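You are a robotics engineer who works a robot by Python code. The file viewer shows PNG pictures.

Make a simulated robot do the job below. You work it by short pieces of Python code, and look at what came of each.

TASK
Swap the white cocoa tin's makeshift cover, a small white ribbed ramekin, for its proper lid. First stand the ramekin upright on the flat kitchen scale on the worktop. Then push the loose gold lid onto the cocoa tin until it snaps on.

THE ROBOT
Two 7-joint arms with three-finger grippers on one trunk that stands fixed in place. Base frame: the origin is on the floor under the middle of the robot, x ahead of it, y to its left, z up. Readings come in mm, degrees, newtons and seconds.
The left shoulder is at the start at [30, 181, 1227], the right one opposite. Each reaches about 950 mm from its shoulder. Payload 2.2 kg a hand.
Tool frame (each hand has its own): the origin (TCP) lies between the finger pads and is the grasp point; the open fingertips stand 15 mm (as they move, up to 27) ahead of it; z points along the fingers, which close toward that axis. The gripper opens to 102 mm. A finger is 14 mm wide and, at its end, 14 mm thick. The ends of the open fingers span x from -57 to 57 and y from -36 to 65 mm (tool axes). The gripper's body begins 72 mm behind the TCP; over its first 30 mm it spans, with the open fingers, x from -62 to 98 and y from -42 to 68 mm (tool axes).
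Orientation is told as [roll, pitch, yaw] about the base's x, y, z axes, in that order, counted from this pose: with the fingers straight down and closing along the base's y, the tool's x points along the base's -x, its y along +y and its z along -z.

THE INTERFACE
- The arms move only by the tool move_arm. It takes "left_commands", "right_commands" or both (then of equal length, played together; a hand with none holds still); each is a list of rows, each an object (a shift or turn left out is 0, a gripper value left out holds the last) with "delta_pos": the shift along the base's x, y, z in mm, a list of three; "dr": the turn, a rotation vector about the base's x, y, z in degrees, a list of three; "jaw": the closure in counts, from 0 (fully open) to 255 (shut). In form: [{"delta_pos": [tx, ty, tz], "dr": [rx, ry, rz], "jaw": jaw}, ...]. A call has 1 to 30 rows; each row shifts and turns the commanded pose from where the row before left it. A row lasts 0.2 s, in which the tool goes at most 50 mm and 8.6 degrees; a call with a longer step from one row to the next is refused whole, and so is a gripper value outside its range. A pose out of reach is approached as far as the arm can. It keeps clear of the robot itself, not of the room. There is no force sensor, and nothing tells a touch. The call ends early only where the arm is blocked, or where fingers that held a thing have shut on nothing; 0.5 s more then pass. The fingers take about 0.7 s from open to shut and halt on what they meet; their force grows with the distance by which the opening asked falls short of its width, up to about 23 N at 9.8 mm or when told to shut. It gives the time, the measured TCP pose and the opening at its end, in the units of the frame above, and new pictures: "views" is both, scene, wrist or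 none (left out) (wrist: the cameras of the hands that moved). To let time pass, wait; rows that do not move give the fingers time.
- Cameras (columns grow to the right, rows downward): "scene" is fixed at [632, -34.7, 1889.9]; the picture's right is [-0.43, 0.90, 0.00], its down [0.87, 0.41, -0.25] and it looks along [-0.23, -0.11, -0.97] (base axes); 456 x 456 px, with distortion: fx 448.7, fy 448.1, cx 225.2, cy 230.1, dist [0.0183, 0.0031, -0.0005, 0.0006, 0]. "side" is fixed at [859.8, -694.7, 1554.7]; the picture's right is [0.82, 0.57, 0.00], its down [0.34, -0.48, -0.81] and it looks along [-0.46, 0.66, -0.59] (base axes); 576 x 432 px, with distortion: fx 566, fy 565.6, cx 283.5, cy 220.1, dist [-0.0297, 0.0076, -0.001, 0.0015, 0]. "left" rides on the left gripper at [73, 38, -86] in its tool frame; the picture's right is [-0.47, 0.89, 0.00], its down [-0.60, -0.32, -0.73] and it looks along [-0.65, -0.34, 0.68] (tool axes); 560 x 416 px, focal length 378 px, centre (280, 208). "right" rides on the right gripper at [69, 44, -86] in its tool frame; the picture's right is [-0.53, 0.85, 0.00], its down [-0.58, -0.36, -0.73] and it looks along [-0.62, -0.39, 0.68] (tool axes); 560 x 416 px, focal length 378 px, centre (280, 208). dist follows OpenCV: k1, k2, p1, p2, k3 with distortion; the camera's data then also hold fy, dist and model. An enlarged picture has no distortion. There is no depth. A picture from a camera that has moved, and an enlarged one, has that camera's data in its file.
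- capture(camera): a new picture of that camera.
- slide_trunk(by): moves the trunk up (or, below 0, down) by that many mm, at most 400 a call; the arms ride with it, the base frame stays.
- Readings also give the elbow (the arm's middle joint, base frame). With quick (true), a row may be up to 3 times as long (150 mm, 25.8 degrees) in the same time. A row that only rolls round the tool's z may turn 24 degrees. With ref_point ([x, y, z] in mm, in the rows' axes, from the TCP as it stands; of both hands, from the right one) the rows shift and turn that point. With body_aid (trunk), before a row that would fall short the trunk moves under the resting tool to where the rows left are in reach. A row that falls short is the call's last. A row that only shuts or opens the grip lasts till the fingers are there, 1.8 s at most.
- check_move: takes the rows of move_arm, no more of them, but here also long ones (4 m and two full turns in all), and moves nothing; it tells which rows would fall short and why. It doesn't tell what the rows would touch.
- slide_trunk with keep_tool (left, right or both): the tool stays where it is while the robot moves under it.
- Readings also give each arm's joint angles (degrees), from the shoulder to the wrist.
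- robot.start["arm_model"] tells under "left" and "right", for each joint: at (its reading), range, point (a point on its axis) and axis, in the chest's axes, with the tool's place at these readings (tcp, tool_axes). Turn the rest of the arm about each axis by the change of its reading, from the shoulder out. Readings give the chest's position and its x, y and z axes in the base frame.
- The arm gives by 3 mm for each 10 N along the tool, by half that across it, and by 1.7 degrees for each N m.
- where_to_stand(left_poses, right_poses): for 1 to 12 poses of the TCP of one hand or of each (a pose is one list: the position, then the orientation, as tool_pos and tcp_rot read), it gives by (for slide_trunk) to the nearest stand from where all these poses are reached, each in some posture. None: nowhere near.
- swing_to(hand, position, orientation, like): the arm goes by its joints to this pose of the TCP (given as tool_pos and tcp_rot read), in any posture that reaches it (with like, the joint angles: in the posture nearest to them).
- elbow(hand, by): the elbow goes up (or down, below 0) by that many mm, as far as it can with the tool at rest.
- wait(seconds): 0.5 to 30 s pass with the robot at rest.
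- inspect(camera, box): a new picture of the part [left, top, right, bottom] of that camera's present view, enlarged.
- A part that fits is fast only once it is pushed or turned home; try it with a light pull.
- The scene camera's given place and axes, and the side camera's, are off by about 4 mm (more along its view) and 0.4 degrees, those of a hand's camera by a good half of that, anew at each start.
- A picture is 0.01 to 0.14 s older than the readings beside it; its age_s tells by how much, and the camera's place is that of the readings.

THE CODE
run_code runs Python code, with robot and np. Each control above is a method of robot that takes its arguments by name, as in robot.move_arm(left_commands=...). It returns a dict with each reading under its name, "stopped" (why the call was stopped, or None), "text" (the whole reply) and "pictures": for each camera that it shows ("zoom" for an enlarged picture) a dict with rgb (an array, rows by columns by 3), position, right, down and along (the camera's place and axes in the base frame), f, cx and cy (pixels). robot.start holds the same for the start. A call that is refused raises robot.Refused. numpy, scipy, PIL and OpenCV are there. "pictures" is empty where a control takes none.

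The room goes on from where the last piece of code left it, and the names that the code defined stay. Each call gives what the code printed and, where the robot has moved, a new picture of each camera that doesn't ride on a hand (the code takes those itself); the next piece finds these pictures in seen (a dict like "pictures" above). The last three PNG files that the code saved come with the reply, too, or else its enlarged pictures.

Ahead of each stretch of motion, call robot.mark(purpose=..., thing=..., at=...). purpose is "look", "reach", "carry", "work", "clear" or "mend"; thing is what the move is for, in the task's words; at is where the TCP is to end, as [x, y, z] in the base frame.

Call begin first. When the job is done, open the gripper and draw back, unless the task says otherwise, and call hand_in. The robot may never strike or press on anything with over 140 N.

Request:
begin()

```text
The code runs in /workdir/runs/start0.
time: 0.0
left_tool_pos: [495.3, -27.9, 1243.4]
left_tcp_rot: [0.2, 0.1, 0.0]
left_width: 100.1
left_joint angles: [-31.3, 26.8, 7.3, 85.9, -18.0, 71.5, 38.7]
left_elbow: [220.3, 176.3, 1548.8]
right_tool_pos: [428.9, -447.8, 1237.7]
right_tcp_rot: [0.0, 0.0, 0.0]
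right_width: 99.4
right_joint angles: [22.8, 0.6, 12.8, 89.8, -19.7, 69.8, -17.1]
right_elbow: [105.8, -333.2, 1554.1]
trunk travel left (down, up): [-311.0, 229.0]
chest position: [2.8, -2.1, 1225.8]
chest axes: [[1.0, -0.0002, -0.0026], [0.0002, 1.0, 0.0014], [0.0026, -0.0014, 1.0]]
at 0 s; pictures: scene, side
```

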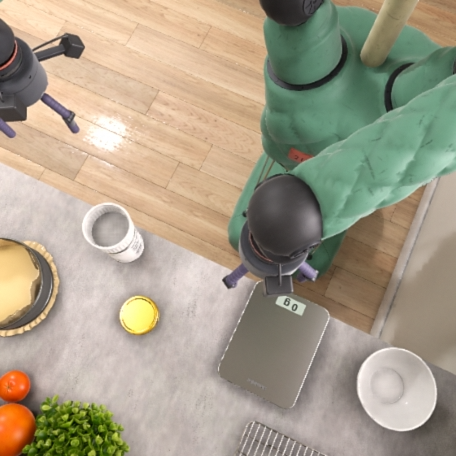

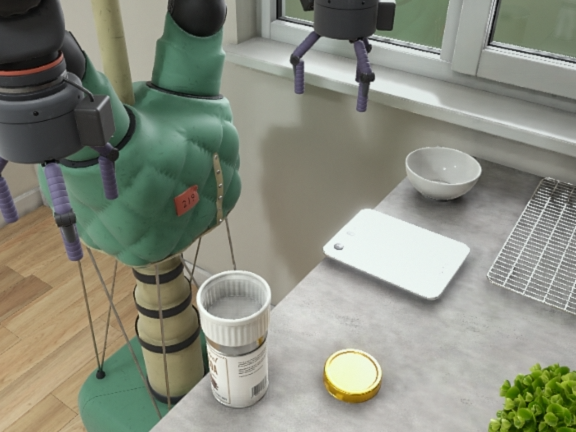

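```python
from PIL import Image
import json
print(robot.start.keys())
print(robot.start['arm_model'])
for k,p in robot.start['pictures'].items():
    print(k,{a:b for a,b in p.items() if a!='rgb'})
def save(p,name):
    Image.fromarray(np.array(p['rgb']).astype('uint8')).save(name)
z1=robot.inspect(camera='side',box=[170,250,330,420])['pictures']['zoom']
z2=robot.inspect(camera='scene',box=[68,188,160,280])['pictures']['zoom']
z3=robot.inspect(camera='side',box=[305,330,401,420])['pictures']['zoom']
for i,z in enumerate([z1,z2,z3]):
    save(z,f'z{i}.png');print(z['rgb'].shape,{a:b for a,b in z.items() if a!='rgb'})
```

```text
dict_keys(['stopped', 'text', 'time', 'left_tool_pos', 'left_tcp_rot', 'left_width', 'left_joint angles', 'left_elbow', 'right_tool_pos', 'right_tcp_rot', 'right_width', 'right_joint angles', 'right_elbow', 'trunk travel left (down, up)', 'chest position', 'chest axes', 'pictures', 'arm_model'])
{'left': {'at': [-31.26, 26.82, 7.31, 85.93, -18.04, 71.46, 38.74], 'range': [[-129.0, 129.0], [-84.0, 118.0], [-26.0, 95.0], [2.0, 147.0], [-164.0, 164.0], [-115.0, 115.0], [-172.0, 172.0]], 'point': [[27.2, 125.3, -156.1], [26.8, 183.0, 1.2], [98.5, 199.3, 173.3], [214.8, 178.8, 323.5], [312.9, 115.2, 323.1], [487.0, -24.4, 249.4], [487.3, -24.6, 179.4]], 'axis': [[-0.0025, 0.3442, 0.9389], [0.5197, 0.8026, -0.2929], [0.5197, 0.8026, -0.2929], [0.5197, 0.8026, -0.2929], [-0.7407, 0.5941, 0.3137], [0.626, 0.7798, 0.0012], [-0.0042, 0.0018, 1.0]], 'slides': [False, False, False, False, False, False, False], 'tcp': [487.9, -24.9, 20.9], 'tool_axes': [[-1.0, 0.0003, -0.0042], [0.0003, 1.0, -0.0018], [0.0042, -0.0018, -1.0]]}, 'right': {'at': [22.79, 0.62, 12.81, 89.79, -19.66, 69.77, -17.08], 'range': [[-129.0, 129.0], [-84.0, 118.0], [-26.0, 95.0], [2.0, 147.0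], [-164.0, 164.0], [-115.0, 115.0], [-172.0, 172.0]], 'point': [[27.2, -122.3, -155.8], [26.8, -179.5, 1.7], [28.2, -244.2, 177.3], [101.9, -332.7, 329.7], [209.2, -379.0, 325.6], [420.4, -444.0, 245.4], [420.7, -444.1, 175.4]], 'axis': [[0.0025, 0.3416, -0.9399], [0.3865, 0.8665, 0.3159], [0.3865, 0.8665, 0.3159], [0.3865, 0.8665, 0.3159], [0.8985, -0.2763, -0.3413], [0.2938, 0.9559, -0.0004], [0.0044, -0.0018, -1.0]], 'slides': [False, False, False, False, False, False, False], 'tcp': [421.4, -444.4, 16.9], 'tool_axes': [[-1.0, 0.0001, -0.0044], [0.0001, 1.0, -0.0018], [0.0044, -0.0018, -1.0]]}}
scene {'position': array([ 632. ,  -34.7, 1889.9]), 'right': array([-0.4282,  0.9037,  0.    ]), 'down': array([ 0.8741,  0.4142, -0.2536]), 'along': array([-0.2292, -0.1086, -0.9673]), 'f': 448.7, 'cx': 225.2, 'cy': 230.1, 'fy': 448.1, 'dist': array([ 0.0183,  0.0031, -0.0005,  0.0006,  0.    ]), 'model': 'radial', 'age_s': 0.085}
right {'position': array([ 356.8, -404. , 1323.8]), 'right': array([0.5339, 0.8456, 0.0018]), 'down': array([ 0.5768, -0.3658,  0.7304]), 'along': array([ 0.6183, -0.3889, -0.6829]), 'f': 378.0, 'cx': 280.0, 'cy': 208.0, 'age_s': 0.093}
left {'position': array([ 422.9,    9.5, 1329.2]), 'right': array([0.4657, 0.8849, 0.0015]), 'down': array([ 0.6039, -0.3191,  0.7304]), 'along': array([ 0.6469, -0.3393, -0.683 ]), 'f': 378.0, 'cx': 280.0, 'cy': 208.0, 'age_s': 0.091}
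side {'position': array([ 859.8, -694.7, 1554.7]), 'right': array([0.8198, 0.5727, 0.    ]), 'down': array([ 0.337 , -0.4824, -0.8085]), 'along': array([-0.463 ,  0.6628, -0.5885]), 'f': 566.0, 'cx': 283.5, 'cy': 220.1, 'fy': 565.6, 'dist': array([-0.0297,  0.0076, -0.001 ,  0.0015,  0.    ]), 'model': 'radial', 'age_s': 0.1}
(435, 576, 3) {'position': array([ 859.8, -694.7, 1554.7]), 'right': array([0.8198, 0.5727, 0.    ]), 'down': array([ 0.337 , -0.4824, -0.8085]), 'along': array([-0.463 ,  0.6628, -0.5885]), 'f': 1437.3, 'cx': 374.0, 'cy': -76.2, 'age_s': 0.1}
(456, 456, 3) {'position': array([ 632. ,  -34.7, 1889.9]), 'right': array([-0.4282,  0.9037,  0.    ]), 'down': array([ 0.8741,  0.4142, -0.2536]), 'along': array([-0.2292, -0.1086, -0.9673]), 'f': 2221.9, 'cx': 777.8, 'cy': 208.6, 'age_s': 0.085}
(435, 576, 3) {'position': array([ 859.8, -694.7, 1554.7]), 'right': array([0.8198, 0.5727, 0.    ]), 'down': array([ 0.337 , -0.4824, -0.8085]), 'along': array([-0.463 ,  0.6628, -0.5885]), 'f': 2707.6, 'cx': -45.6, 'cy': -526.9, 'age_s': 0.1}
at 0 s; pictures: z0.png, z1.png, z2.png
```

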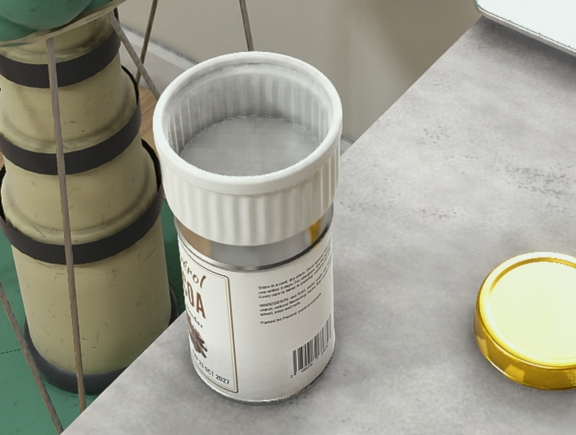

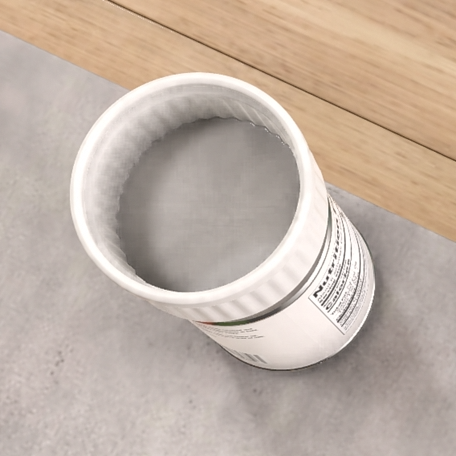

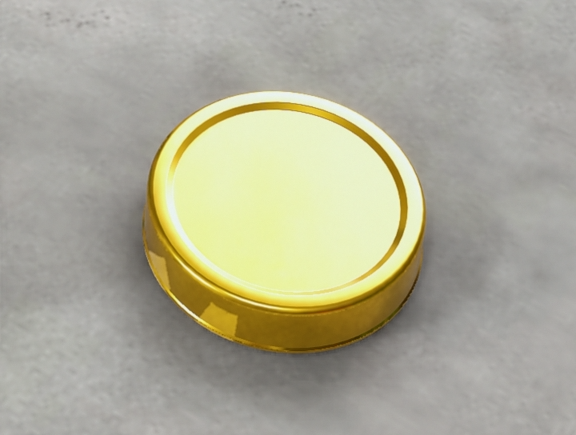

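```python
R0=robot.capture(camera='right')['pictures']['right']
L0=robot.capture(camera='left')['pictures']['left']
save(R0,'r0.png');save(L0,'l0.png')
z4=robot.inspect(camera='scene',box=[205,275,345,415])['pictures']['zoom'];save(z4,'z4.png')
```

```text
at 0 s; pictures: r0.png, l0.png, z4.png
```

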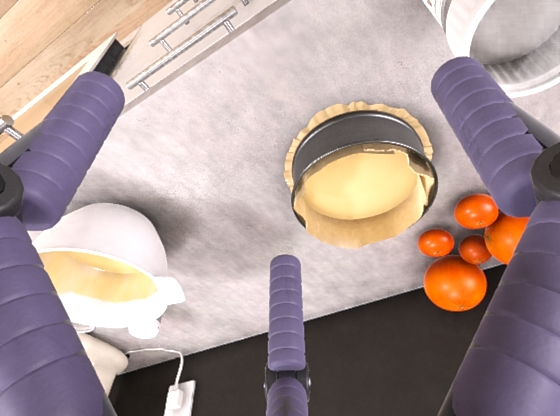

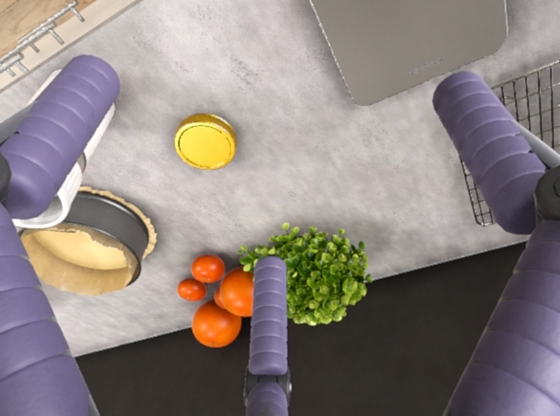

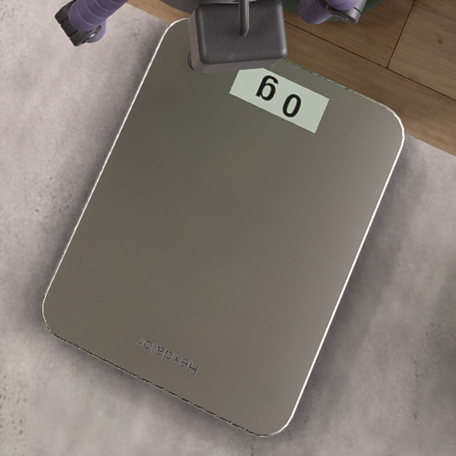

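```python
import cv2
from scipy.optimize import least_squares
from scipy.spatial.transform import Rotation as Rot
def ray(p,u,v):
    if 'dist' in p:
        K=np.array([[p['f'],0,p['cx']],[0,p['fy'],p['cy']],[0,0,1]])
        x,y=cv2.undistortPoints(np.array([[[u,v]]],float),K,np.array(p['dist']))[0,0]
    else: x,y=(u-p['cx'])/p['f'],(v-p['cy'])/p['f']
    d=x*np.array(p['right'])+y*np.array(p['down'])+np.array(p['along'])
    return np.array(p['position'],float),d/np.linalg.norm(d)
def onz(p,u,v,z):
    o,d=ray(p,u,v);return o+d*(z-o[2])/d[2]
def proj(p,P):
    P=np.atleast_2d(P)-np.array(p['position'])
    z=P@p['along'];x=P@p['right']/z;y=P@p['down']/z
    if 'dist' in p:
        k1,k2,p1,p2,k3=p['dist'];r=x*x+y*y
        x,y=x*(1+k1*r+k2*r*r)+2*p1*x*y+p2*(r+2*x*x),y*(1+k1*r+k2*r*r)+p1*(r+2*y*y)+2*p2*x*y
    return np.c_[x*p['f']+p['cx'],y*p.get('fy',p['f'])+p['cy']]
def tri(*obs):
    A=np.zeros((3,3));b=np.zeros(3);rs=[ray(*o) for o in obs]
    for o,d in rs:
        M=np.eye(3)-np.outer(d,d);A+=M;b+=M@o
    X=np.linalg.solve(A,b)
    return X,[round(float(np.linalg.norm(np.cross(X-o,d))),1) for o,d in rs]
def fitc(P):
    A=np.c_[2*P[:,0],2*P[:,1],np.ones(len(P))];s=np.linalg.lstsq(A,(P[:,:2]**2).sum(1),rcond=None)[0]
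    r=np.sqrt(s[2]+s[0]**2+s[1]**2)
    return np.round([s[0],s[1],r,np.std(np.hypot(P[:,0]-s[0],P[:,1]-s[1]))],1)
def circ(p,pts,z): return fitc(np.array([onz(p,u,v,z) for u,v in pts]))
def ring(c,r,n=90):
    t=np.linspace(0,2*np.pi,n,endpoint=False);return np.c_[c[0]+r*np.cos(t),c[1]+r*np.sin(t),np.full(n,c[2])]
def overlay(p,rings,name,s=2):
    im=cv2.resize(np.array(p['rgb']).astype('uint8'),None,fx=s,fy=s,interpolation=cv2.INTER_CUBIC)
    cols=[(255,0,0),(0,170,0),(0,0,255),(255,0,255),(0,200,200),(255,128,0)]
    for i,P in enumerate(rings):
        for u,v in proj(p,P):
            cv2.circle(im,(int(round((u+.5)*s-.5)),int(round((v+.5)*s-.5))),1,cols[i%6],-1)
    Image.fromarray(im).save(name)
rim_side=[(154,120),(178,76),(256,51),(320,71),(343,113),(321,164),(244,195),(177,172)]
rim_scene=[(70,195),(104,114),(197,72),(275,103),(312,180),(281,261),(189,305),(106,272)]
print(tri((z1,248.5,123),(z2,191,189)))
for z in (1020,1040,1060,1080,1100): print(z,circ(z1,rim_side,z),circ(z2,rim_scene,z))
z5=robot.inspect(camera='scene',box=[101,277,177,353])['pictures']['zoom'];save(z5,'z5.png')
z6=robot.inspect(camera='left',box=[160,105,254,175])['pictures']['zoom'];save(z6,'z6.png')
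z7=robot.inspect(camera='side',box=[310,190,480,315])['pictures']['zoom'];save(z7,'z7.png')
```

```text
(array([ 529.75009346, -327.37525879, 1082.93669861]), [1.4, 1.4])
1020 [ 485.1 -275.2   52.5    1.6] [ 5.196e+02 -3.513e+02  4.870e+01  5.000e-01]
1040 [ 499.1 -290.9   50.5    1.6] [ 5.222e+02 -3.440e+02  4.760e+01  5.000e-01]
1060 [ 513.2 -306.5   48.6    1.5] [ 5.247e+02 -3.367e+02  4.640e+01  5.000e-01]
1080 [ 527.2 -322.2   46.6    1.4] [ 5.273e+02 -3.295e+02  4.530e+01  5.000e-01]
1100 [ 541.2 -337.9   44.7    1.4] [ 5.299e+02 -3.222e+02  4.420e+01  5.000e-01]
at 0 s; pictures: z5.png, z6.png, z7.png
```

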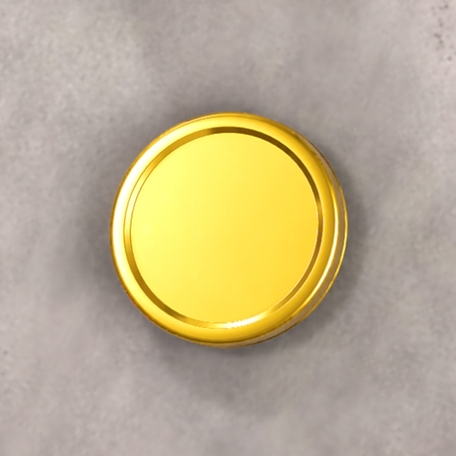

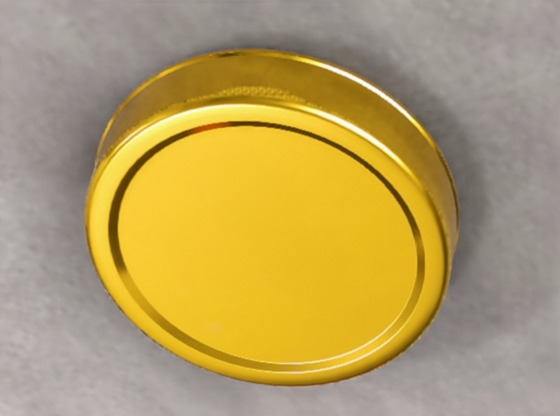

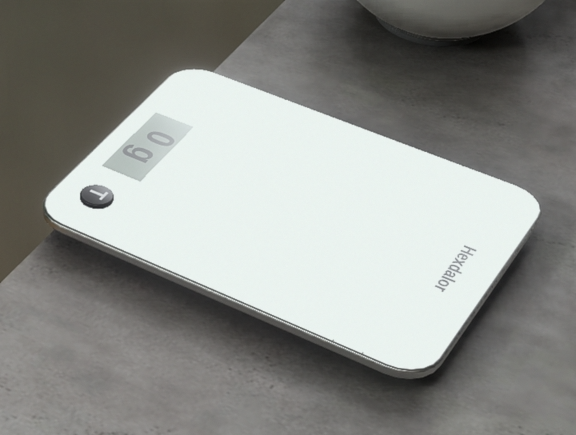

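```python
np.set_printoptions(suppress=True,precision=1)
print('lid',tri((z3,287,200),(z5,224,228),(z6,267,245)))
print('lid s/sc',tri((z3,287,200),(z5,224,228)))
lid_side=[(167,188),(191,128),(272,102),(361,131),(408,215),(381,271),(298,295),(208,264)]
lid_scene=[(125,232),(152,160),(224,127),(294,157),(323,226),(295,297),(224,329),(153,300)]
lid_left=[(108,227),(139,157),(233,121),(356,160),(425,266),(398,339),(293,373),(171,331)]
for z in (920,930,940,950,960): print(z,circ(z3,lid_side,z),circ(z5,lid_scene,z),circ(z6,lid_left,z))
print('display corners',tri((z7,193,126),(z4,316,133)),tri((z7,140,181),(z4,230,95)),tri((z7,159,113),(z4,329,98)))
print('text',tri((z7,455,269),(z4,168,356)))
tb_side=[(190,366),(215,392),(262,405),(305,392),(331,362)]
tb_scene=[(237,357),(281,371),(333,357),(367,319),(376,282),(366,245)]
for z in (900,910,920,930,940): print(z,circ(z1,tb_side,z),circ(z2,tb_scene,z))
```

```text
lid (array([ 649.9, -225.6,  928.2]), [1.5, 3.2, 3.5])
lid s/sc (array([ 649.9, -228.1,  932.1]), [0.2, 0.2])
920 [ 644.7 -217.7   35.1    0.6] [ 650.1 -230.7   35.2    0.5] [ 657.4 -227.8   35.7    0.7]
930 [ 648.1 -225.2   34.6    0.6] [ 649.9 -228.6   34.8    0.5] [ 651.7 -222.    34.8    0.7]
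940 [ 651.5 -232.7   34.     0.6] [ 649.7 -226.6   34.5    0.5] [ 646.  -216.2   33.9    0.7]
950 [ 654.8 -240.2   33.5    0.6] [ 649.5 -224.6   34.1    0.4] [ 640.2 -210.4   33.     0.7]
960 [ 658.2 -247.7   32.9    0.6] [ 649.3 -222.6   33.7    0.4] [ 634.5 -204.6   32.2    0.7]
display corners (array([504.5,  83.6, 929.7]), [0.6, 0.6]) (array([505.7,  23.4, 930.6]), [0.1, 0.1]) (array([481.8,  83. , 929.7]), [2.2, 2.2])
text (array([668.9,  53.2, 929.1]), [0.5, 0.5])
900 [ 518.5 -314.3   41.2    0.4] [ 526.  -331.7   39.4    0.1]
910 [ 523.7 -320.1   40.6    0.4] [ 527.1 -328.7   39.     0.1]
920 [ 528.9 -325.9   40.     0.4] [ 528.1 -325.7   38.6    0.1]
930 [ 534.2 -331.7   39.3    0.4] [ 529.2 -322.7   38.2    0.1]
940 [ 539.4 -337.5   38.7    0.4] [ 530.3 -319.7   37.8    0.1]
at 0 s; pictures: none, as the robot has not moved
```

```python
zt=robot.inspect(camera='side',box=[180,262,290,362])['pictures']['zoom']
overlay(zt,[ring([529.5,-325,1082],46),ring([529.5,-325,1040],42.5),ring([529.5,-325,1020],39.5)],'o1.png')
zf=robot.inspect(camera='side',box=[260,0,420,120])['pictures']['zoom'];save(zf,'zf.png')
zg=robot.inspect(camera='side',box=[0,40,170,270])['pictures']['zoom'];save(zg,'zg.png')
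```

```text
at 0 s; pictures: o1.png, zf.png, zg.png
```

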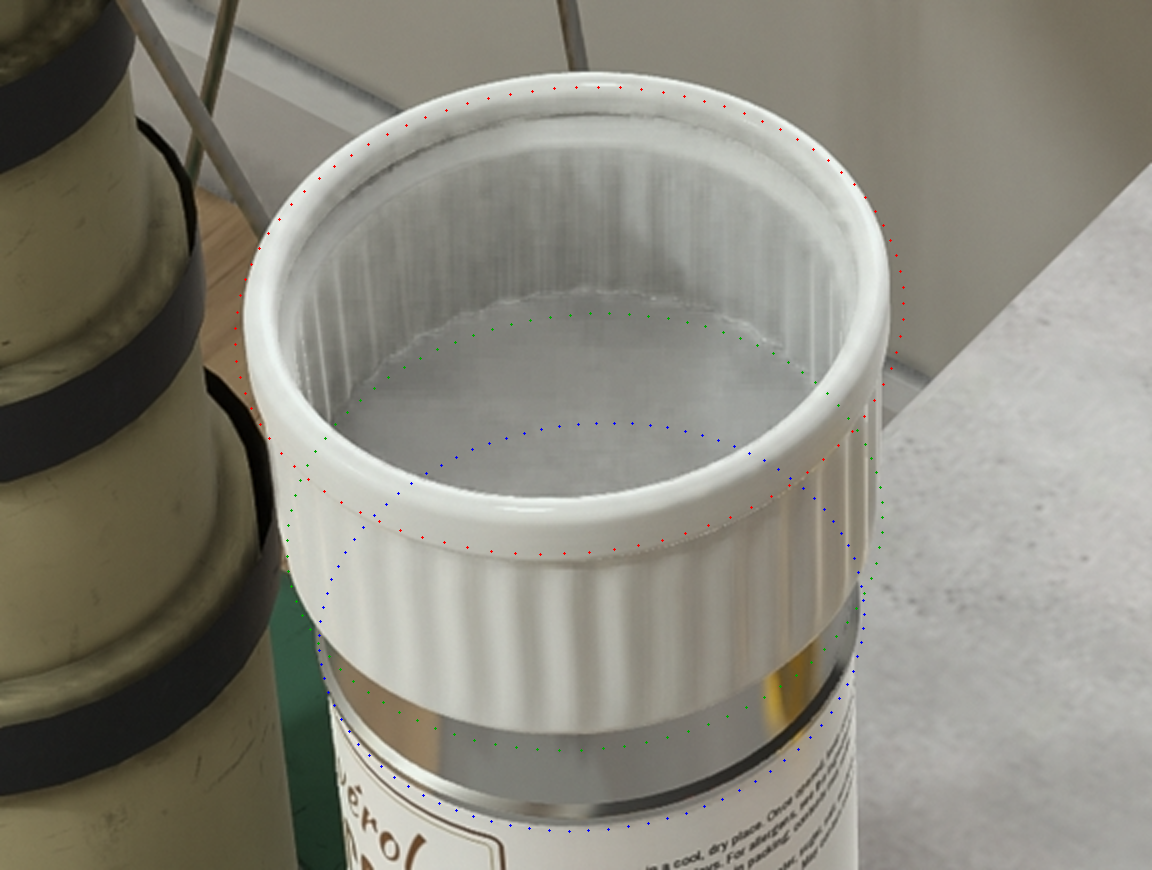

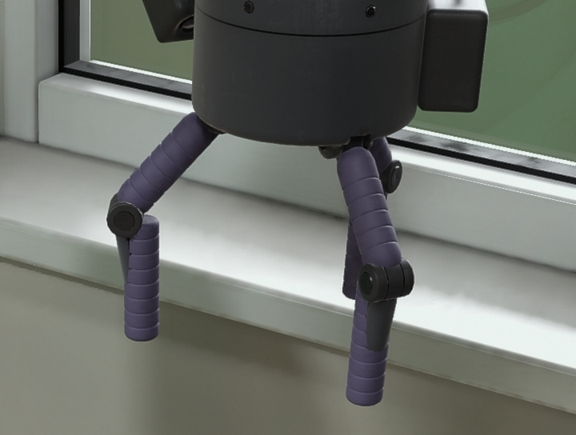

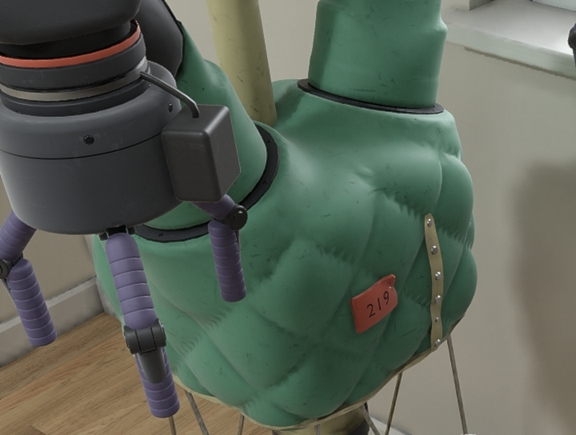

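```python
B0=np.diag([-1.,1,-1])
def toolR(rpy): return Rot.from_euler('xyz',rpy,degrees=True).as_matrix()@B0
def tips(pos,rpy,w,ahead=15):
    R=toolR(rpy);r=w/2+7
    return [np.array(pos)+R@np.array([r*np.cos(a),r*np.sin(a),ahead]) for a in np.radians([90,210,330])]
S=robot.start
tl=tips(S['left_tool_pos'],S['left_tcp_rot'],S['left_width']);tr=tips(S['right_tool_pos'],S['right_tcp_rot'],S['right_width'])
overlay(zf,[ring(t,7,24) for t in tl],'o1.png')
overlay(zg,[ring(t,7,24) for t in tr],'o2.png')
overlay(L0,[ring(t,7,24) for t in tl],'o3.png')
```

```text
at 0 s; pictures: o1.png, o2.png, o3.png
```

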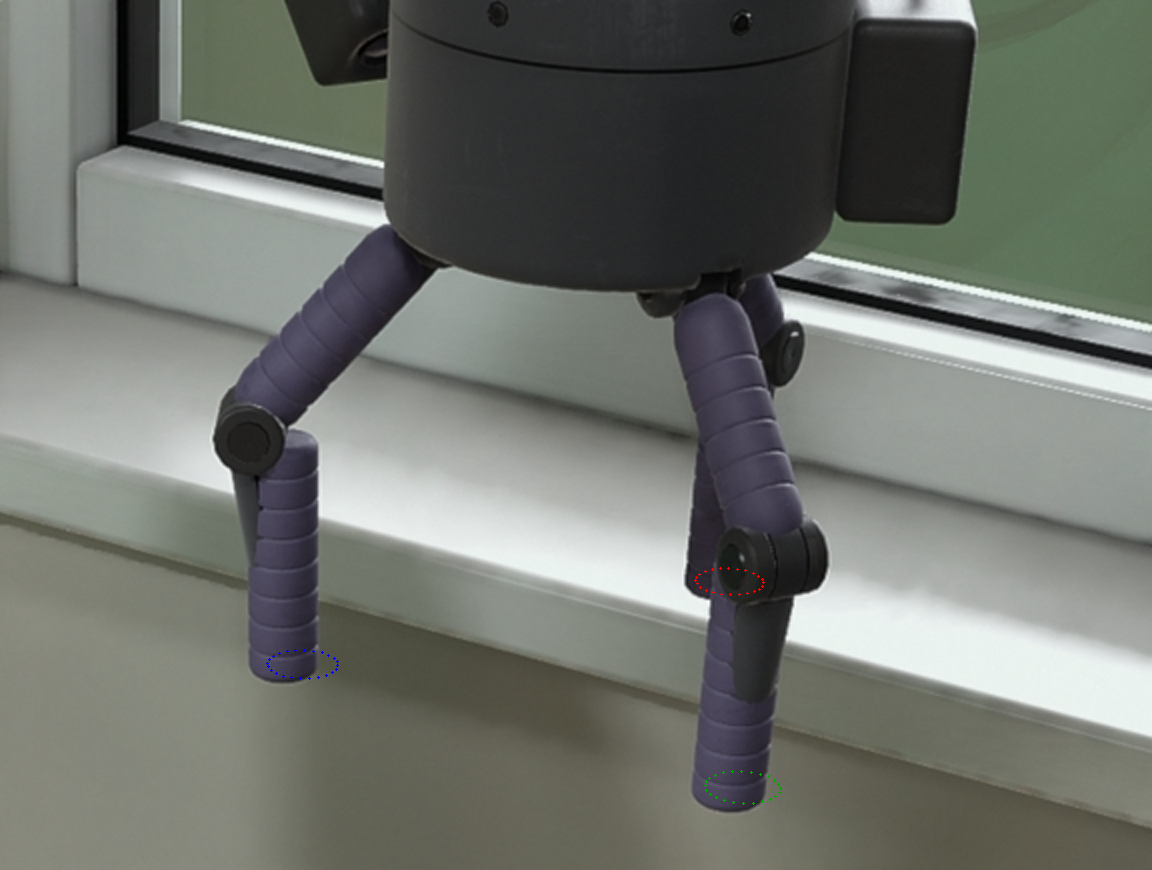

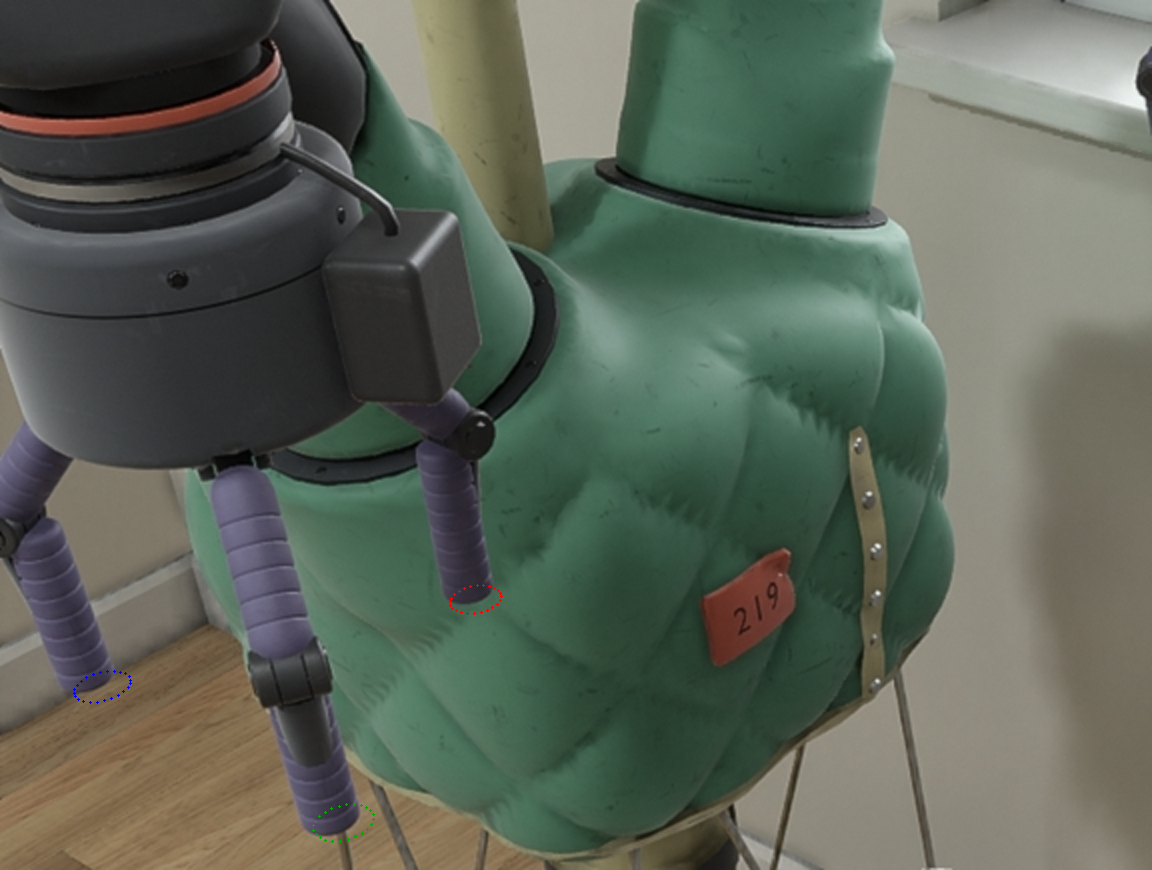

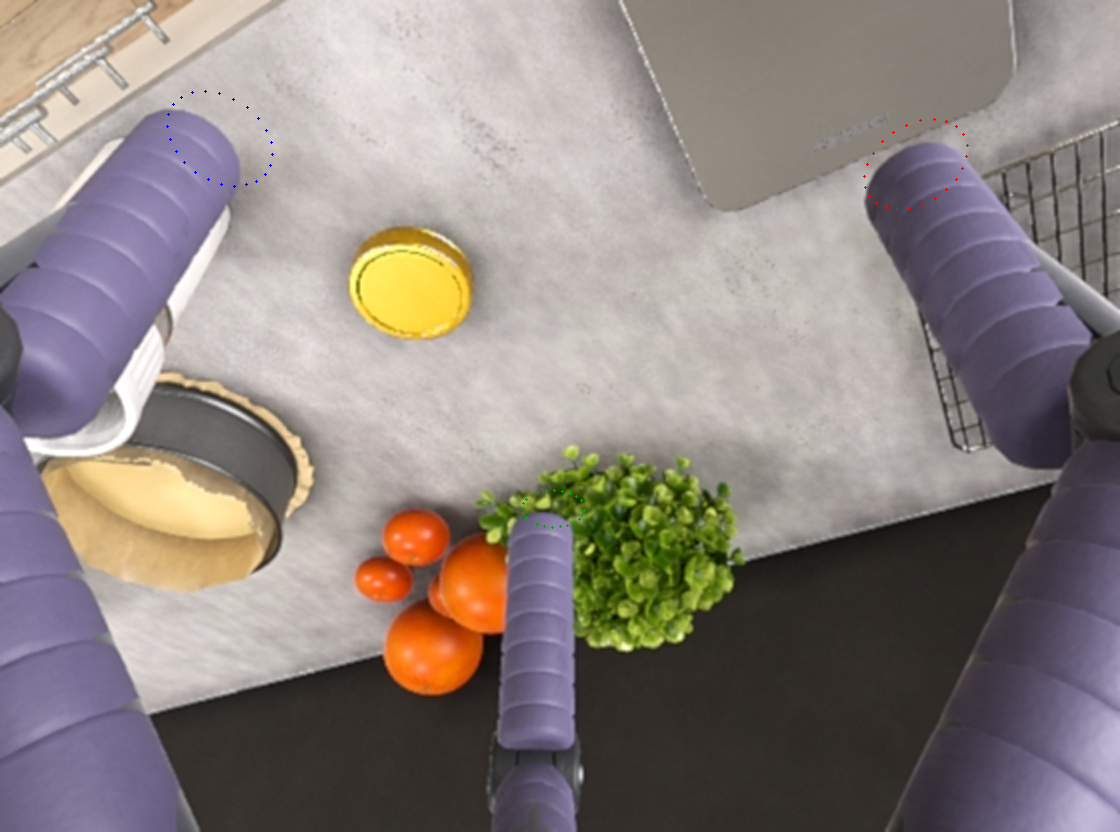

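```python
za=robot.inspect(camera='scene',box=[215,225,325,335])['pictures']['zoom']
zb=robot.inspect(camera='scene',box=[0,70,90,160])['pictures']['zoom']
overlay(za,[ring(t,7,24) for t in tl],'o1.png')
overlay(zb,[ring(t,7,24) for t in tr],'o2.png')
overlay(R0,[ring(t,7,24) for t in tr]+[ring([529.5,-325,1082],45)],'o3.png')
```

```text
at 0 s; pictures: o1.png, o2.png, o3.png
```

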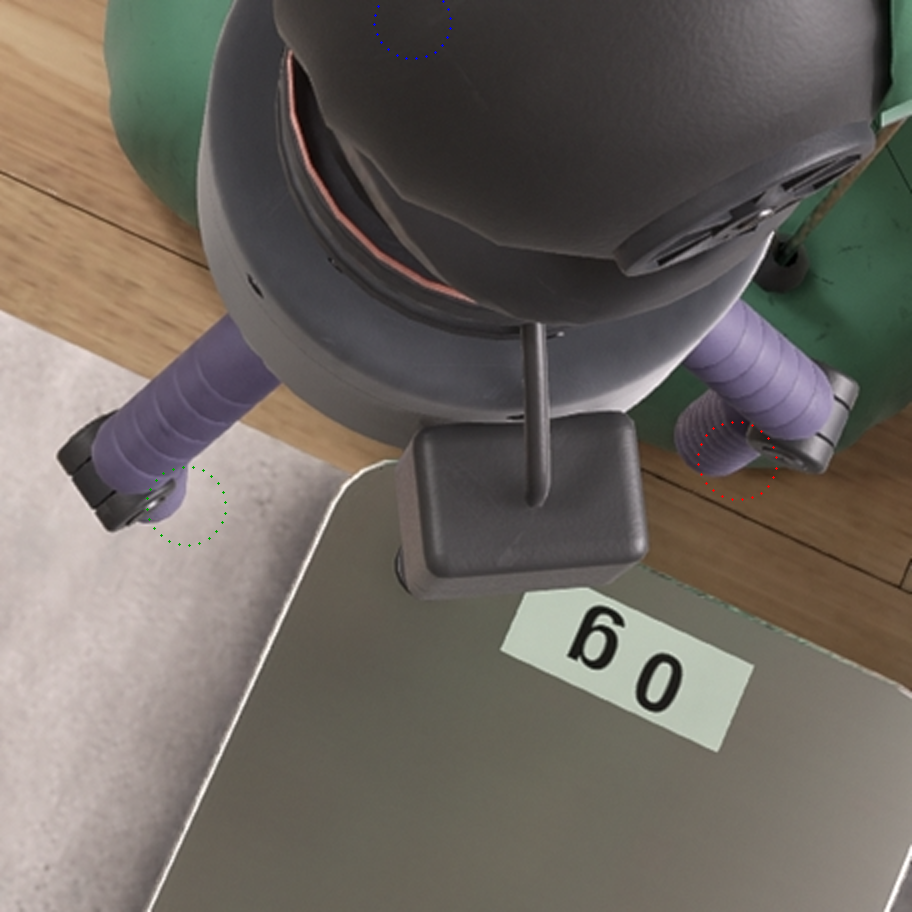

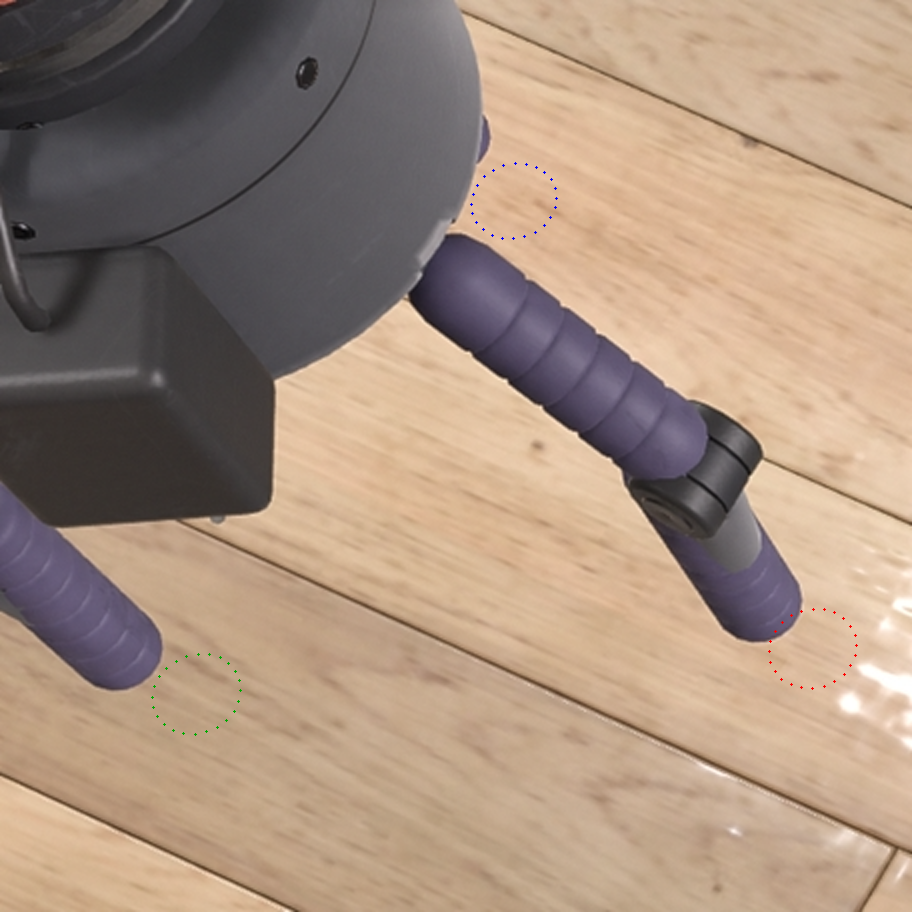

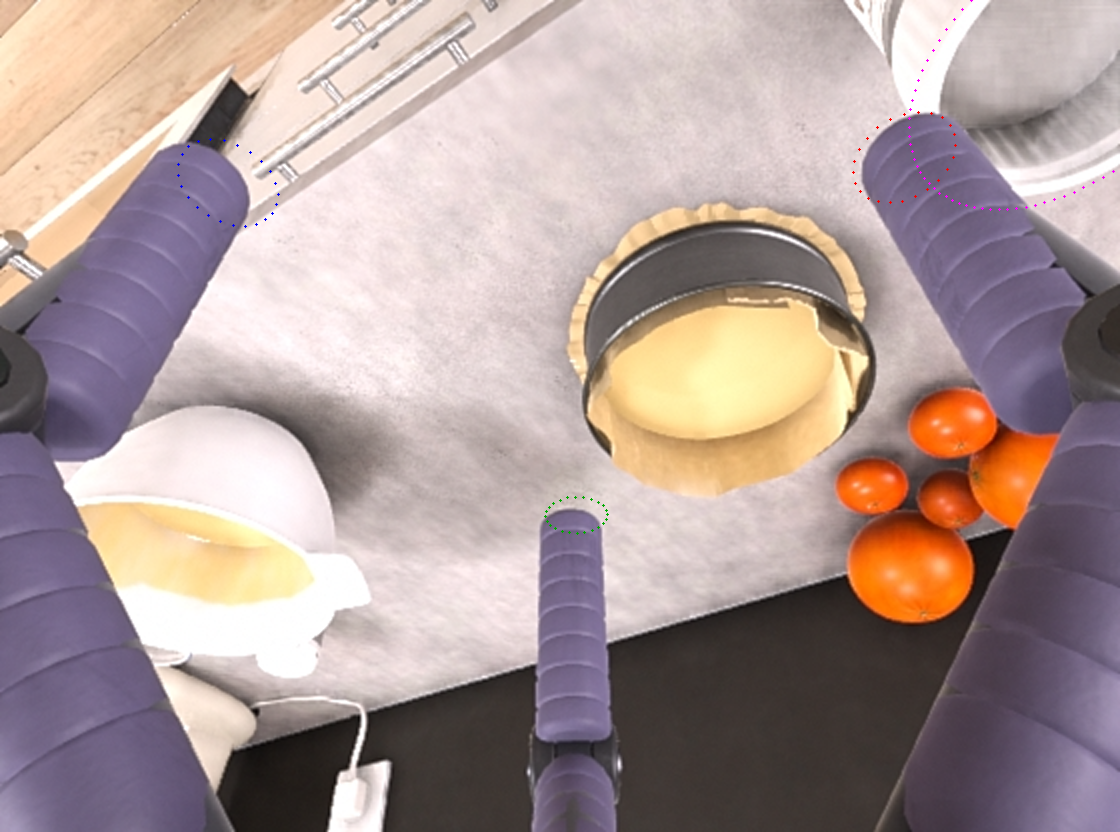

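```python
def h2(u,v,s=2): return ((u+.5)/s-.5,(v+.5)/s-.5)
def tag(p,cam,st=None):
    p['cam']=cam
    if cam in('left','right'):
        p['tp']=np.array(st[cam+'_tool_pos'],float);p['tr']=np.array(st[cam+'_tcp_rot'],float)
    return p
for p in (z1,z3,z7,zt,zf,zg,S['pictures']['side']): tag(p,'side')
for p in (z2,z4,z5,za,zb,S['pictures']['scene']): tag(p,'scene')
for p in (L0,z6): tag(p,'left',S)
tag(R0,'right',S)
zs=tag(robot.inspect(camera='scene',box=[0,355,90,445])['pictures']['zoom'],'scene');save(zs,'a.png')
zl=tag(robot.inspect(camera='left',box=[160,240,310,352])['pictures']['zoom'],'left',S);save(zl,'b.png')
zr=tag(robot.inspect(camera='right',box=[390,185,560,315])['pictures']['zoom'],'right',S);save(zr,'c.png')
```

```text
at 0 s; pictures: a.png, b.png, c.png
```

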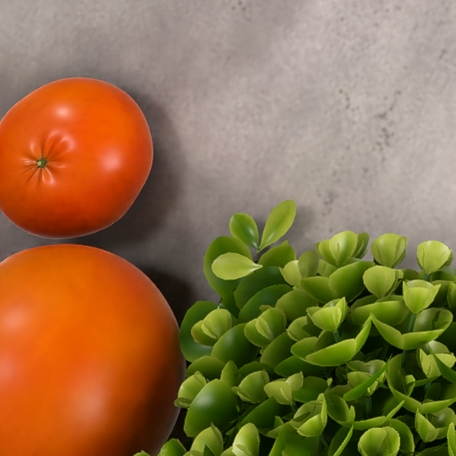

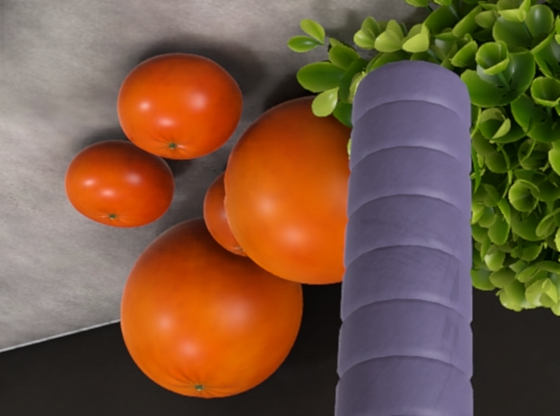

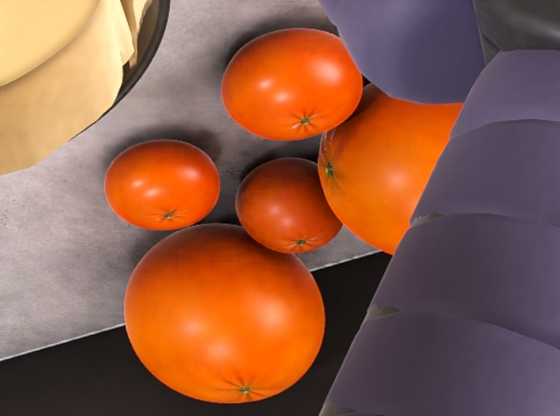

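```python
from scipy import ndimage as ndi
def snap(p,pts,rad=2.5):
    if '_g' not in p:
        im=np.array(p['rgb']).astype(float)
        gx=np.stack([ndi.gaussian_filter(im[...,c],0.9,order=(0,1)) for c in range(3)],-1)
        gy=np.stack([ndi.gaussian_filter(im[...,c],0.9,order=(1,0)) for c in range(3)],-1)
        p['_g']=np.sqrt((gx**2+gy**2).sum(-1))
        p['_a']=0.5*np.arctan2(2*ndi.gaussian_filter((gx*gy).sum(-1),2),ndi.gaussian_filter((gx*gx-gy*gy).sum(-1),2))
    out=[]
    for u,v in pts:
        a=p['_a'][int(round(v)),int(round(u))];t=np.linspace(-rad,rad,41)
        g=ndi.map_coordinates(p['_g'],[v+t*np.sin(a),u+t*np.cos(a)],order=3,prefilter=False)
        k=t[g.argmax()];out.append((u+k*np.cos(a),v+k*np.sin(a)))
    return np.array(out)
def corr(p,X):
    c=X[p['cam']];q={k:v for k,v in p.items()}
    t,w=c[:3],np.radians(c[3:])
    if 'tp' in p:
        R=toolR(p['tr']);t=R@t;w=R@w
    Rw=Rot.from_rotvec(w).as_matrix()
    q['position']=np.array(p['position'])+t
    for k in('right','down','along'): q[k]=Rw@p[k]
    return q
def rays(p,pts):
    pts=np.array(pts,float)
    if 'dist' in p: return np.array(p['position']),np.array([ray(p,*x)[1] for x in pts])
    D=np.outer((pts[:,0]-p['cx'])/p['f'],p['right'])+np.outer((pts[:,1]-p['cy'])/p['f'],p['down'])+p['along']
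    return np.array(p['position']),D/np.linalg.norm(D,axis=1)[:,None]
def sil(p,pts,sdf,c,span=70,n=281):
    o,D=rays(p,pts);t0=D@(c-o);T=t0[:,None]+np.linspace(-span,span,n)
    return sdf(o+D[:,None,:]*T[...,None]).min(1)
def r_circle(p,pts,c,r):
    o,D=rays(p,pts);P=o+D*((c[2]-o[2])/D[:,2])[:,None]
    e=P[:,:2]-c[:2];n=np.linalg.norm(e,axis=1);e=e/n[:,None]
    dr=(D[:,:2]*e).sum(1)
    return (n-r)*np.abs(D[:,2])/np.hypot(dr,D[:,2])
def r_point(p,uv,P):
    return (proj(p,P)[0]-np.array(uv))/p['f']*((P-p['position'])@p['along'])
def r_torus(p,pts,c,R,r): return sil(p,pts,lambda P:np.hypot(np.hypot(P[...,0]-c[0],P[...,1]-c[1])-R,P[...,2]-c[2])-r,c)
def r_finger(p,pts,tip,ax,rf,e=1.5):
    def sdf(P):
        Q=P-tip;h=Q@ax;rr=np.linalg.norm(Q-h[...,None]*ax,axis=-1)
        a=rr-(rf-e);b=h+e
        return np.hypot(np.maximum(a,0),np.maximum(b,0))+np.minimum(np.maximum(a,b),0)-e
    return sil(p,pts,sdf,tip)
def r_cyl(p,pts,c,r):
    o,D=rays(p,pts);d=D[:,:2]/np.linalg.norm(D[:,:2],axis=1)[:,None];e=c[:2]-o[:2]
    return np.abs(d[:,0]*e[1]-d[:,1]*e[0])-r
def solve(X,terms):
    ks=list(X);sz=np.cumsum([0]+[len(X[k]) for k in ks])
    un=lambda x:{k:x[sz[i]:sz[i+1]] for i,k in enumerate(ks)}
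    f=lambda x:np.concatenate([np.atleast_1d(t(un(x))) for t in terms.values()])
    x0=np.concatenate([np.array(X[k],float) for k in ks])
    def jac(x):
        f0=f(x);return np.array([(f(x+0.01*e)-f0)/0.01 for e in np.eye(len(x))]).T
    s=least_squares(f,x0,jac=jac,loss='soft_l1',f_scale=2,max_nfev=15,x_scale='jac')
    sd=un(np.sqrt(np.diag(np.linalg.pinv(s.jac.T@s.jac))));Y=un(s.x)
    for k in ks: print(k,np.round(Y[k],2).tolist(),'+-',np.round(sd[k],1).tolist())
    print({k:round(float(np.sqrt(np.mean(np.atleast_1d(t(Y))**2))),1) for k,t in terms.items()})
    return Y
X={c:np.zeros(6) for c in('scene','side','left','right')}
X.update(fg=np.array([100,15,7.]),lid=np.array([650,-228,930,34.8]),ram=np.array([529,-327,1080,41.5]),tinb=np.array([529,-326,915,39.]))
T={}
for c,(a,b) in dict(scene=(4.5,.4),side=(4.5,.4),left=(2.4,.24),right=(2.4,.24)).items():
    T['pr_'+c]=lambda X,c=c,a=a,b=b:X[c]/np.array([a]*3+[b]*3)
T['pr_fg']=lambda X:(X['fg']-[100.5,15,7])/[1.5,1,.3]
PT={'s1':[(zs,42,163),(zl,173,146),(zr,305,121)],'s2':[(zl,112,217),(zr,169,214)],'s3':[(zl,200,388),(zr,245,390)],
 'd1':[(z7,193,126),(za,*h2(718,751))],'d2':[(z7,140,181),(za,*h2(500,650))],'d3':[(z7,159,113),(za,*h2(754,665))],'tx':[(z7,455,269),(z4,168,356),(L0,*h2(851,134))]}
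for k,ob in PT.items():
    X[k]=tri(*ob)[0]
    T[k]=lambda X,k=k,ob=ob:np.concatenate([r_point(corr(p,X),(u,v),X[k]) for p,u,v in ob])/(1.2 if k=='tx' else .6)
def ftips(X,st,h): return tips(st[h+'_tool_pos'],st[h+'_tcp_rot'],X['fg'][0],X['fg'][1])
for j,(p,h,i,uv) in enumerate([(zf,'left',2,(282,668)),(zf,'left',1,(730,794)),(zf,'left',0,(720,585)),(zg,'right',2,(86,677)),(zg,'right',1,(328,817)),(zg,'right',0,(467,591)),(za,'left',1,(148,485)),(za,'left',0,(713,439)),(zb,'right',1,(120,651)),(zb,'right',0,(759,604))]):
    T[f'tip{j}']=lambda X,p=p,h=h,i=i,uv=uv:r_point(corr(p,X),h2(*uv),ftips(X,S,h)[i])/.7
FS=[(L0,2,[(137,132),(80,200),(40,257),(230,203),(180,283),(130,365),(175,111),(215,126),(238,165)]),
 (L0,0,[(873,228),(920,310),(965,385),(975,170),(1000,203),(1020,230),(868,195),(890,157),(930,142)]),
 (L0,1,[(540,513),(508,560),(501,690),(573,560),(574,690)]),
 (R0,2,[(150,163),(120,203),(90,241),(240,229),(190,315),(140,405),(185,143),(225,157),(247,195)]),
 (R0,0,[(868,196),(915,280),(965,362),(965,132),(990,165),(1015,196),(863,165),(885,127),(925,113)]),
 (R0,1,[(572,510),(540,560),(536,690),(603,560),(608,690)])]
for j,(p,i,pts) in enumerate(FS):
    q=snap(p,[h2(*x) for x in pts])
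    T[f'fs{j}']=lambda X,p=p,i=i,q=q:r_finger(corr(p,X),q,tips(p['tp'],p['tr'],X['fg'][0],X['fg'][1])[i],toolR(p['tr'])[:,2],X['fg'][2])/.4
for j,(p,pts) in enumerate([(z3,lid_side),(z5,lid_scene),(z6,lid_left)]):
    T[f'lid{j}']=lambda X,p=p,q=pts:r_circle(corr(p,X),q,X['lid'][:3],X['lid'][3])/.8
rim_zt=[h2(*x) for x in [(243,310),(275,210),(400,110),(590,71),(760,112),(860,190),(890,290)]]
rim_sc=[(70,195),(104,114),(197,72),(275,103),(80,240),(106,272)]
for j,(p,pts) in enumerate([(zt,rim_zt),(z2,rim_sc),(R0,[h2(1030,196),h2(1075,187),h2(1110,173)]),(L0,[h2(70,457),h2(110,450),h2(132,432)])]):
    q=snap(p,pts)
    T[f'ram{j}']=lambda X,p=p,q=q:r_torus(corr(p,X),q,X['ram'][:3],X['ram'][3],3)/.7
for j,(p,pts) in enumerate([(z1,tb_side),(z2,tb_scene)]):
    T[f'tinb{j}']=lambda X,p=p,q=pts:r_circle(corr(p,X),q,X['tinb'][:3],X['tinb'][3])/.8
T['flat']=lambda X:np.array([X[k][2]-X['tx'][2] for k in('d1','d2','d3')])/.7
import time;t0=time.time();X=solve(X,T);print(time.time()-t0)
```

```text
scene [-2.54, 1.97, -5.82, 0.42, -0.27, -0.12] +- [2.0, 2.3, 1.7, 0.2, 0.2, 0.1]
side [3.27, 0.33, 0.08, 0.32, -0.24, 0.19] +- [2.0, 1.0, 2.0, 0.1, 0.2, 0.1]
left [-0.73, 2.11, 2.57, 0.07, 0.2, -0.24] +- [0.4, 0.3, 1.1, 0.1, 0.1, 0.1]
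right [-1.73, 0.37, 1.41, -0.08, -0.03, -0.02] +- [0.4, 0.4, 1.1, 0.1, 0.1, 0.1]
fg [101.99, 14.05, 6.81] +- [0.5, 1.0, 0.1]
lid [651.27, -218.87, 927.91, 34.71] +- [0.8, 0.7, 1.5, 0.2]
ram [528.92, -318.45, 1079.82, 41.87] +- [0.5, 0.5, 1.3, 0.3]
tinb [528.88, -318.02, 909.85, 39.46] +- [0.9, 0.8, 2.3, 0.6]
s1 [881.2, -377.59, 953.13] +- [1.3, 0.9, 2.0]
s2 [929.14, -452.2, 947.61] +- [2.3, 1.3, 2.4]
s3 [1024.4, -453.89, 1003.78] +- [2.7, 1.4, 2.4]
d1 [506.46, 91.13, 928.82] +- [0.9, 1.3, 1.9]
d2 [506.92, 31.07, 928.84] +- [0.9, 1.2, 1.8]
d3 [483.78, 91.33, 928.56] +- [1.0, 1.3, 1.9]
tx [671.03, 61.73, 928.73] +- [1.1, 1.2, 1.8]
{'pr_scene': 0.8, 'pr_side': 0.5, 'pr_left': 0.8, 'pr_right': 0.4, 'pr_fg': 0.9, 's1': 0.0, 's2': 0.3, 's3': 0.2, 'd1': 0.4, 'd2': 0.2, 'd3': 1.0, 'tx': 0.3, 'tip0': 0.6, 'tip1': 0.1, 'tip2': 0.3, 'tip3': 0.3, 'tip4': 0.4, 'tip5': 0.1, 'tip6': 0.2, 'tip7': 0.3, 'tip8': 0.2, 'tip9': 0.1, 'fs0': 1.0, 'fs1': 0.8, 'fs2': 1.5, 'fs3': 0.6, 'fs4': 0.5, 'fs5': 0.6, 'lid0': 0.6, 'lid1': 0.6, 'lid2': 0.8, 'ram0': 0.3, 'ram1': 0.4, 'ram2': 0.1, 'ram3': 0.3, 'tinb0': 0.7, 'tinb1': 0.4, 'flat': 0.2}
2.0837457180023193
at 0 s; pictures: none, as the robot has not moved
```

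```python
overlay(corr(zt,X),[ring([528.9,-318.4,1080],44.9),ring([528.9,-318.4,1040],41),ring([528.9,-318.2,1017],39.3)],'o1.png')
overlay(corr(z3,X),[ring([651.3,-218.9,926],41),ring([651.3,-218.9,910],41.5),ring([651.3,-218.9,928],34.7)],'o2.png')
overlay(corr(z6,X),[ring([651.3,-218.9,926],41),ring([651.3,-218.9,910],41.5),ring([651.3,-218.9,928],34.7)],'o3.png')
q=corr(z7,X)
for uv in [(40,212),(188,62),(550,200),(420,378),(97,196)]: print(onz(q,*uv,928.7))
print(robot.where_to_stand(left_poses=[[529,-318,1150,0,0,0],[529,-318,1070,0,0,0],[592,61,960,0,0,0],[651,-219,930,0,0,0],[529,-318,1030,0,0,0]]))
print(robot.where_to_stand(right_poses=[[529,-318,1150,0,0,0],[651,-219,930,0,0,0],[529,-318,1030,0,0,0]]))
```

```text
[477.3 -21.8 928.7]
[474.  144.9 928.7]
[689.9 142.7 928.7]
[687.4 -22.8 928.7]
[494.6   7.  928.7]
{'stopped': None, 'text': 'by: None', 'by': None, 'pictures': {}}
{'stopped': None, 'text': 'by: 0.0', 'by': 0.0, 'pictures': {}}
at 0 s; pictures: scene, side, o1.png, o2.png, o3.png
```

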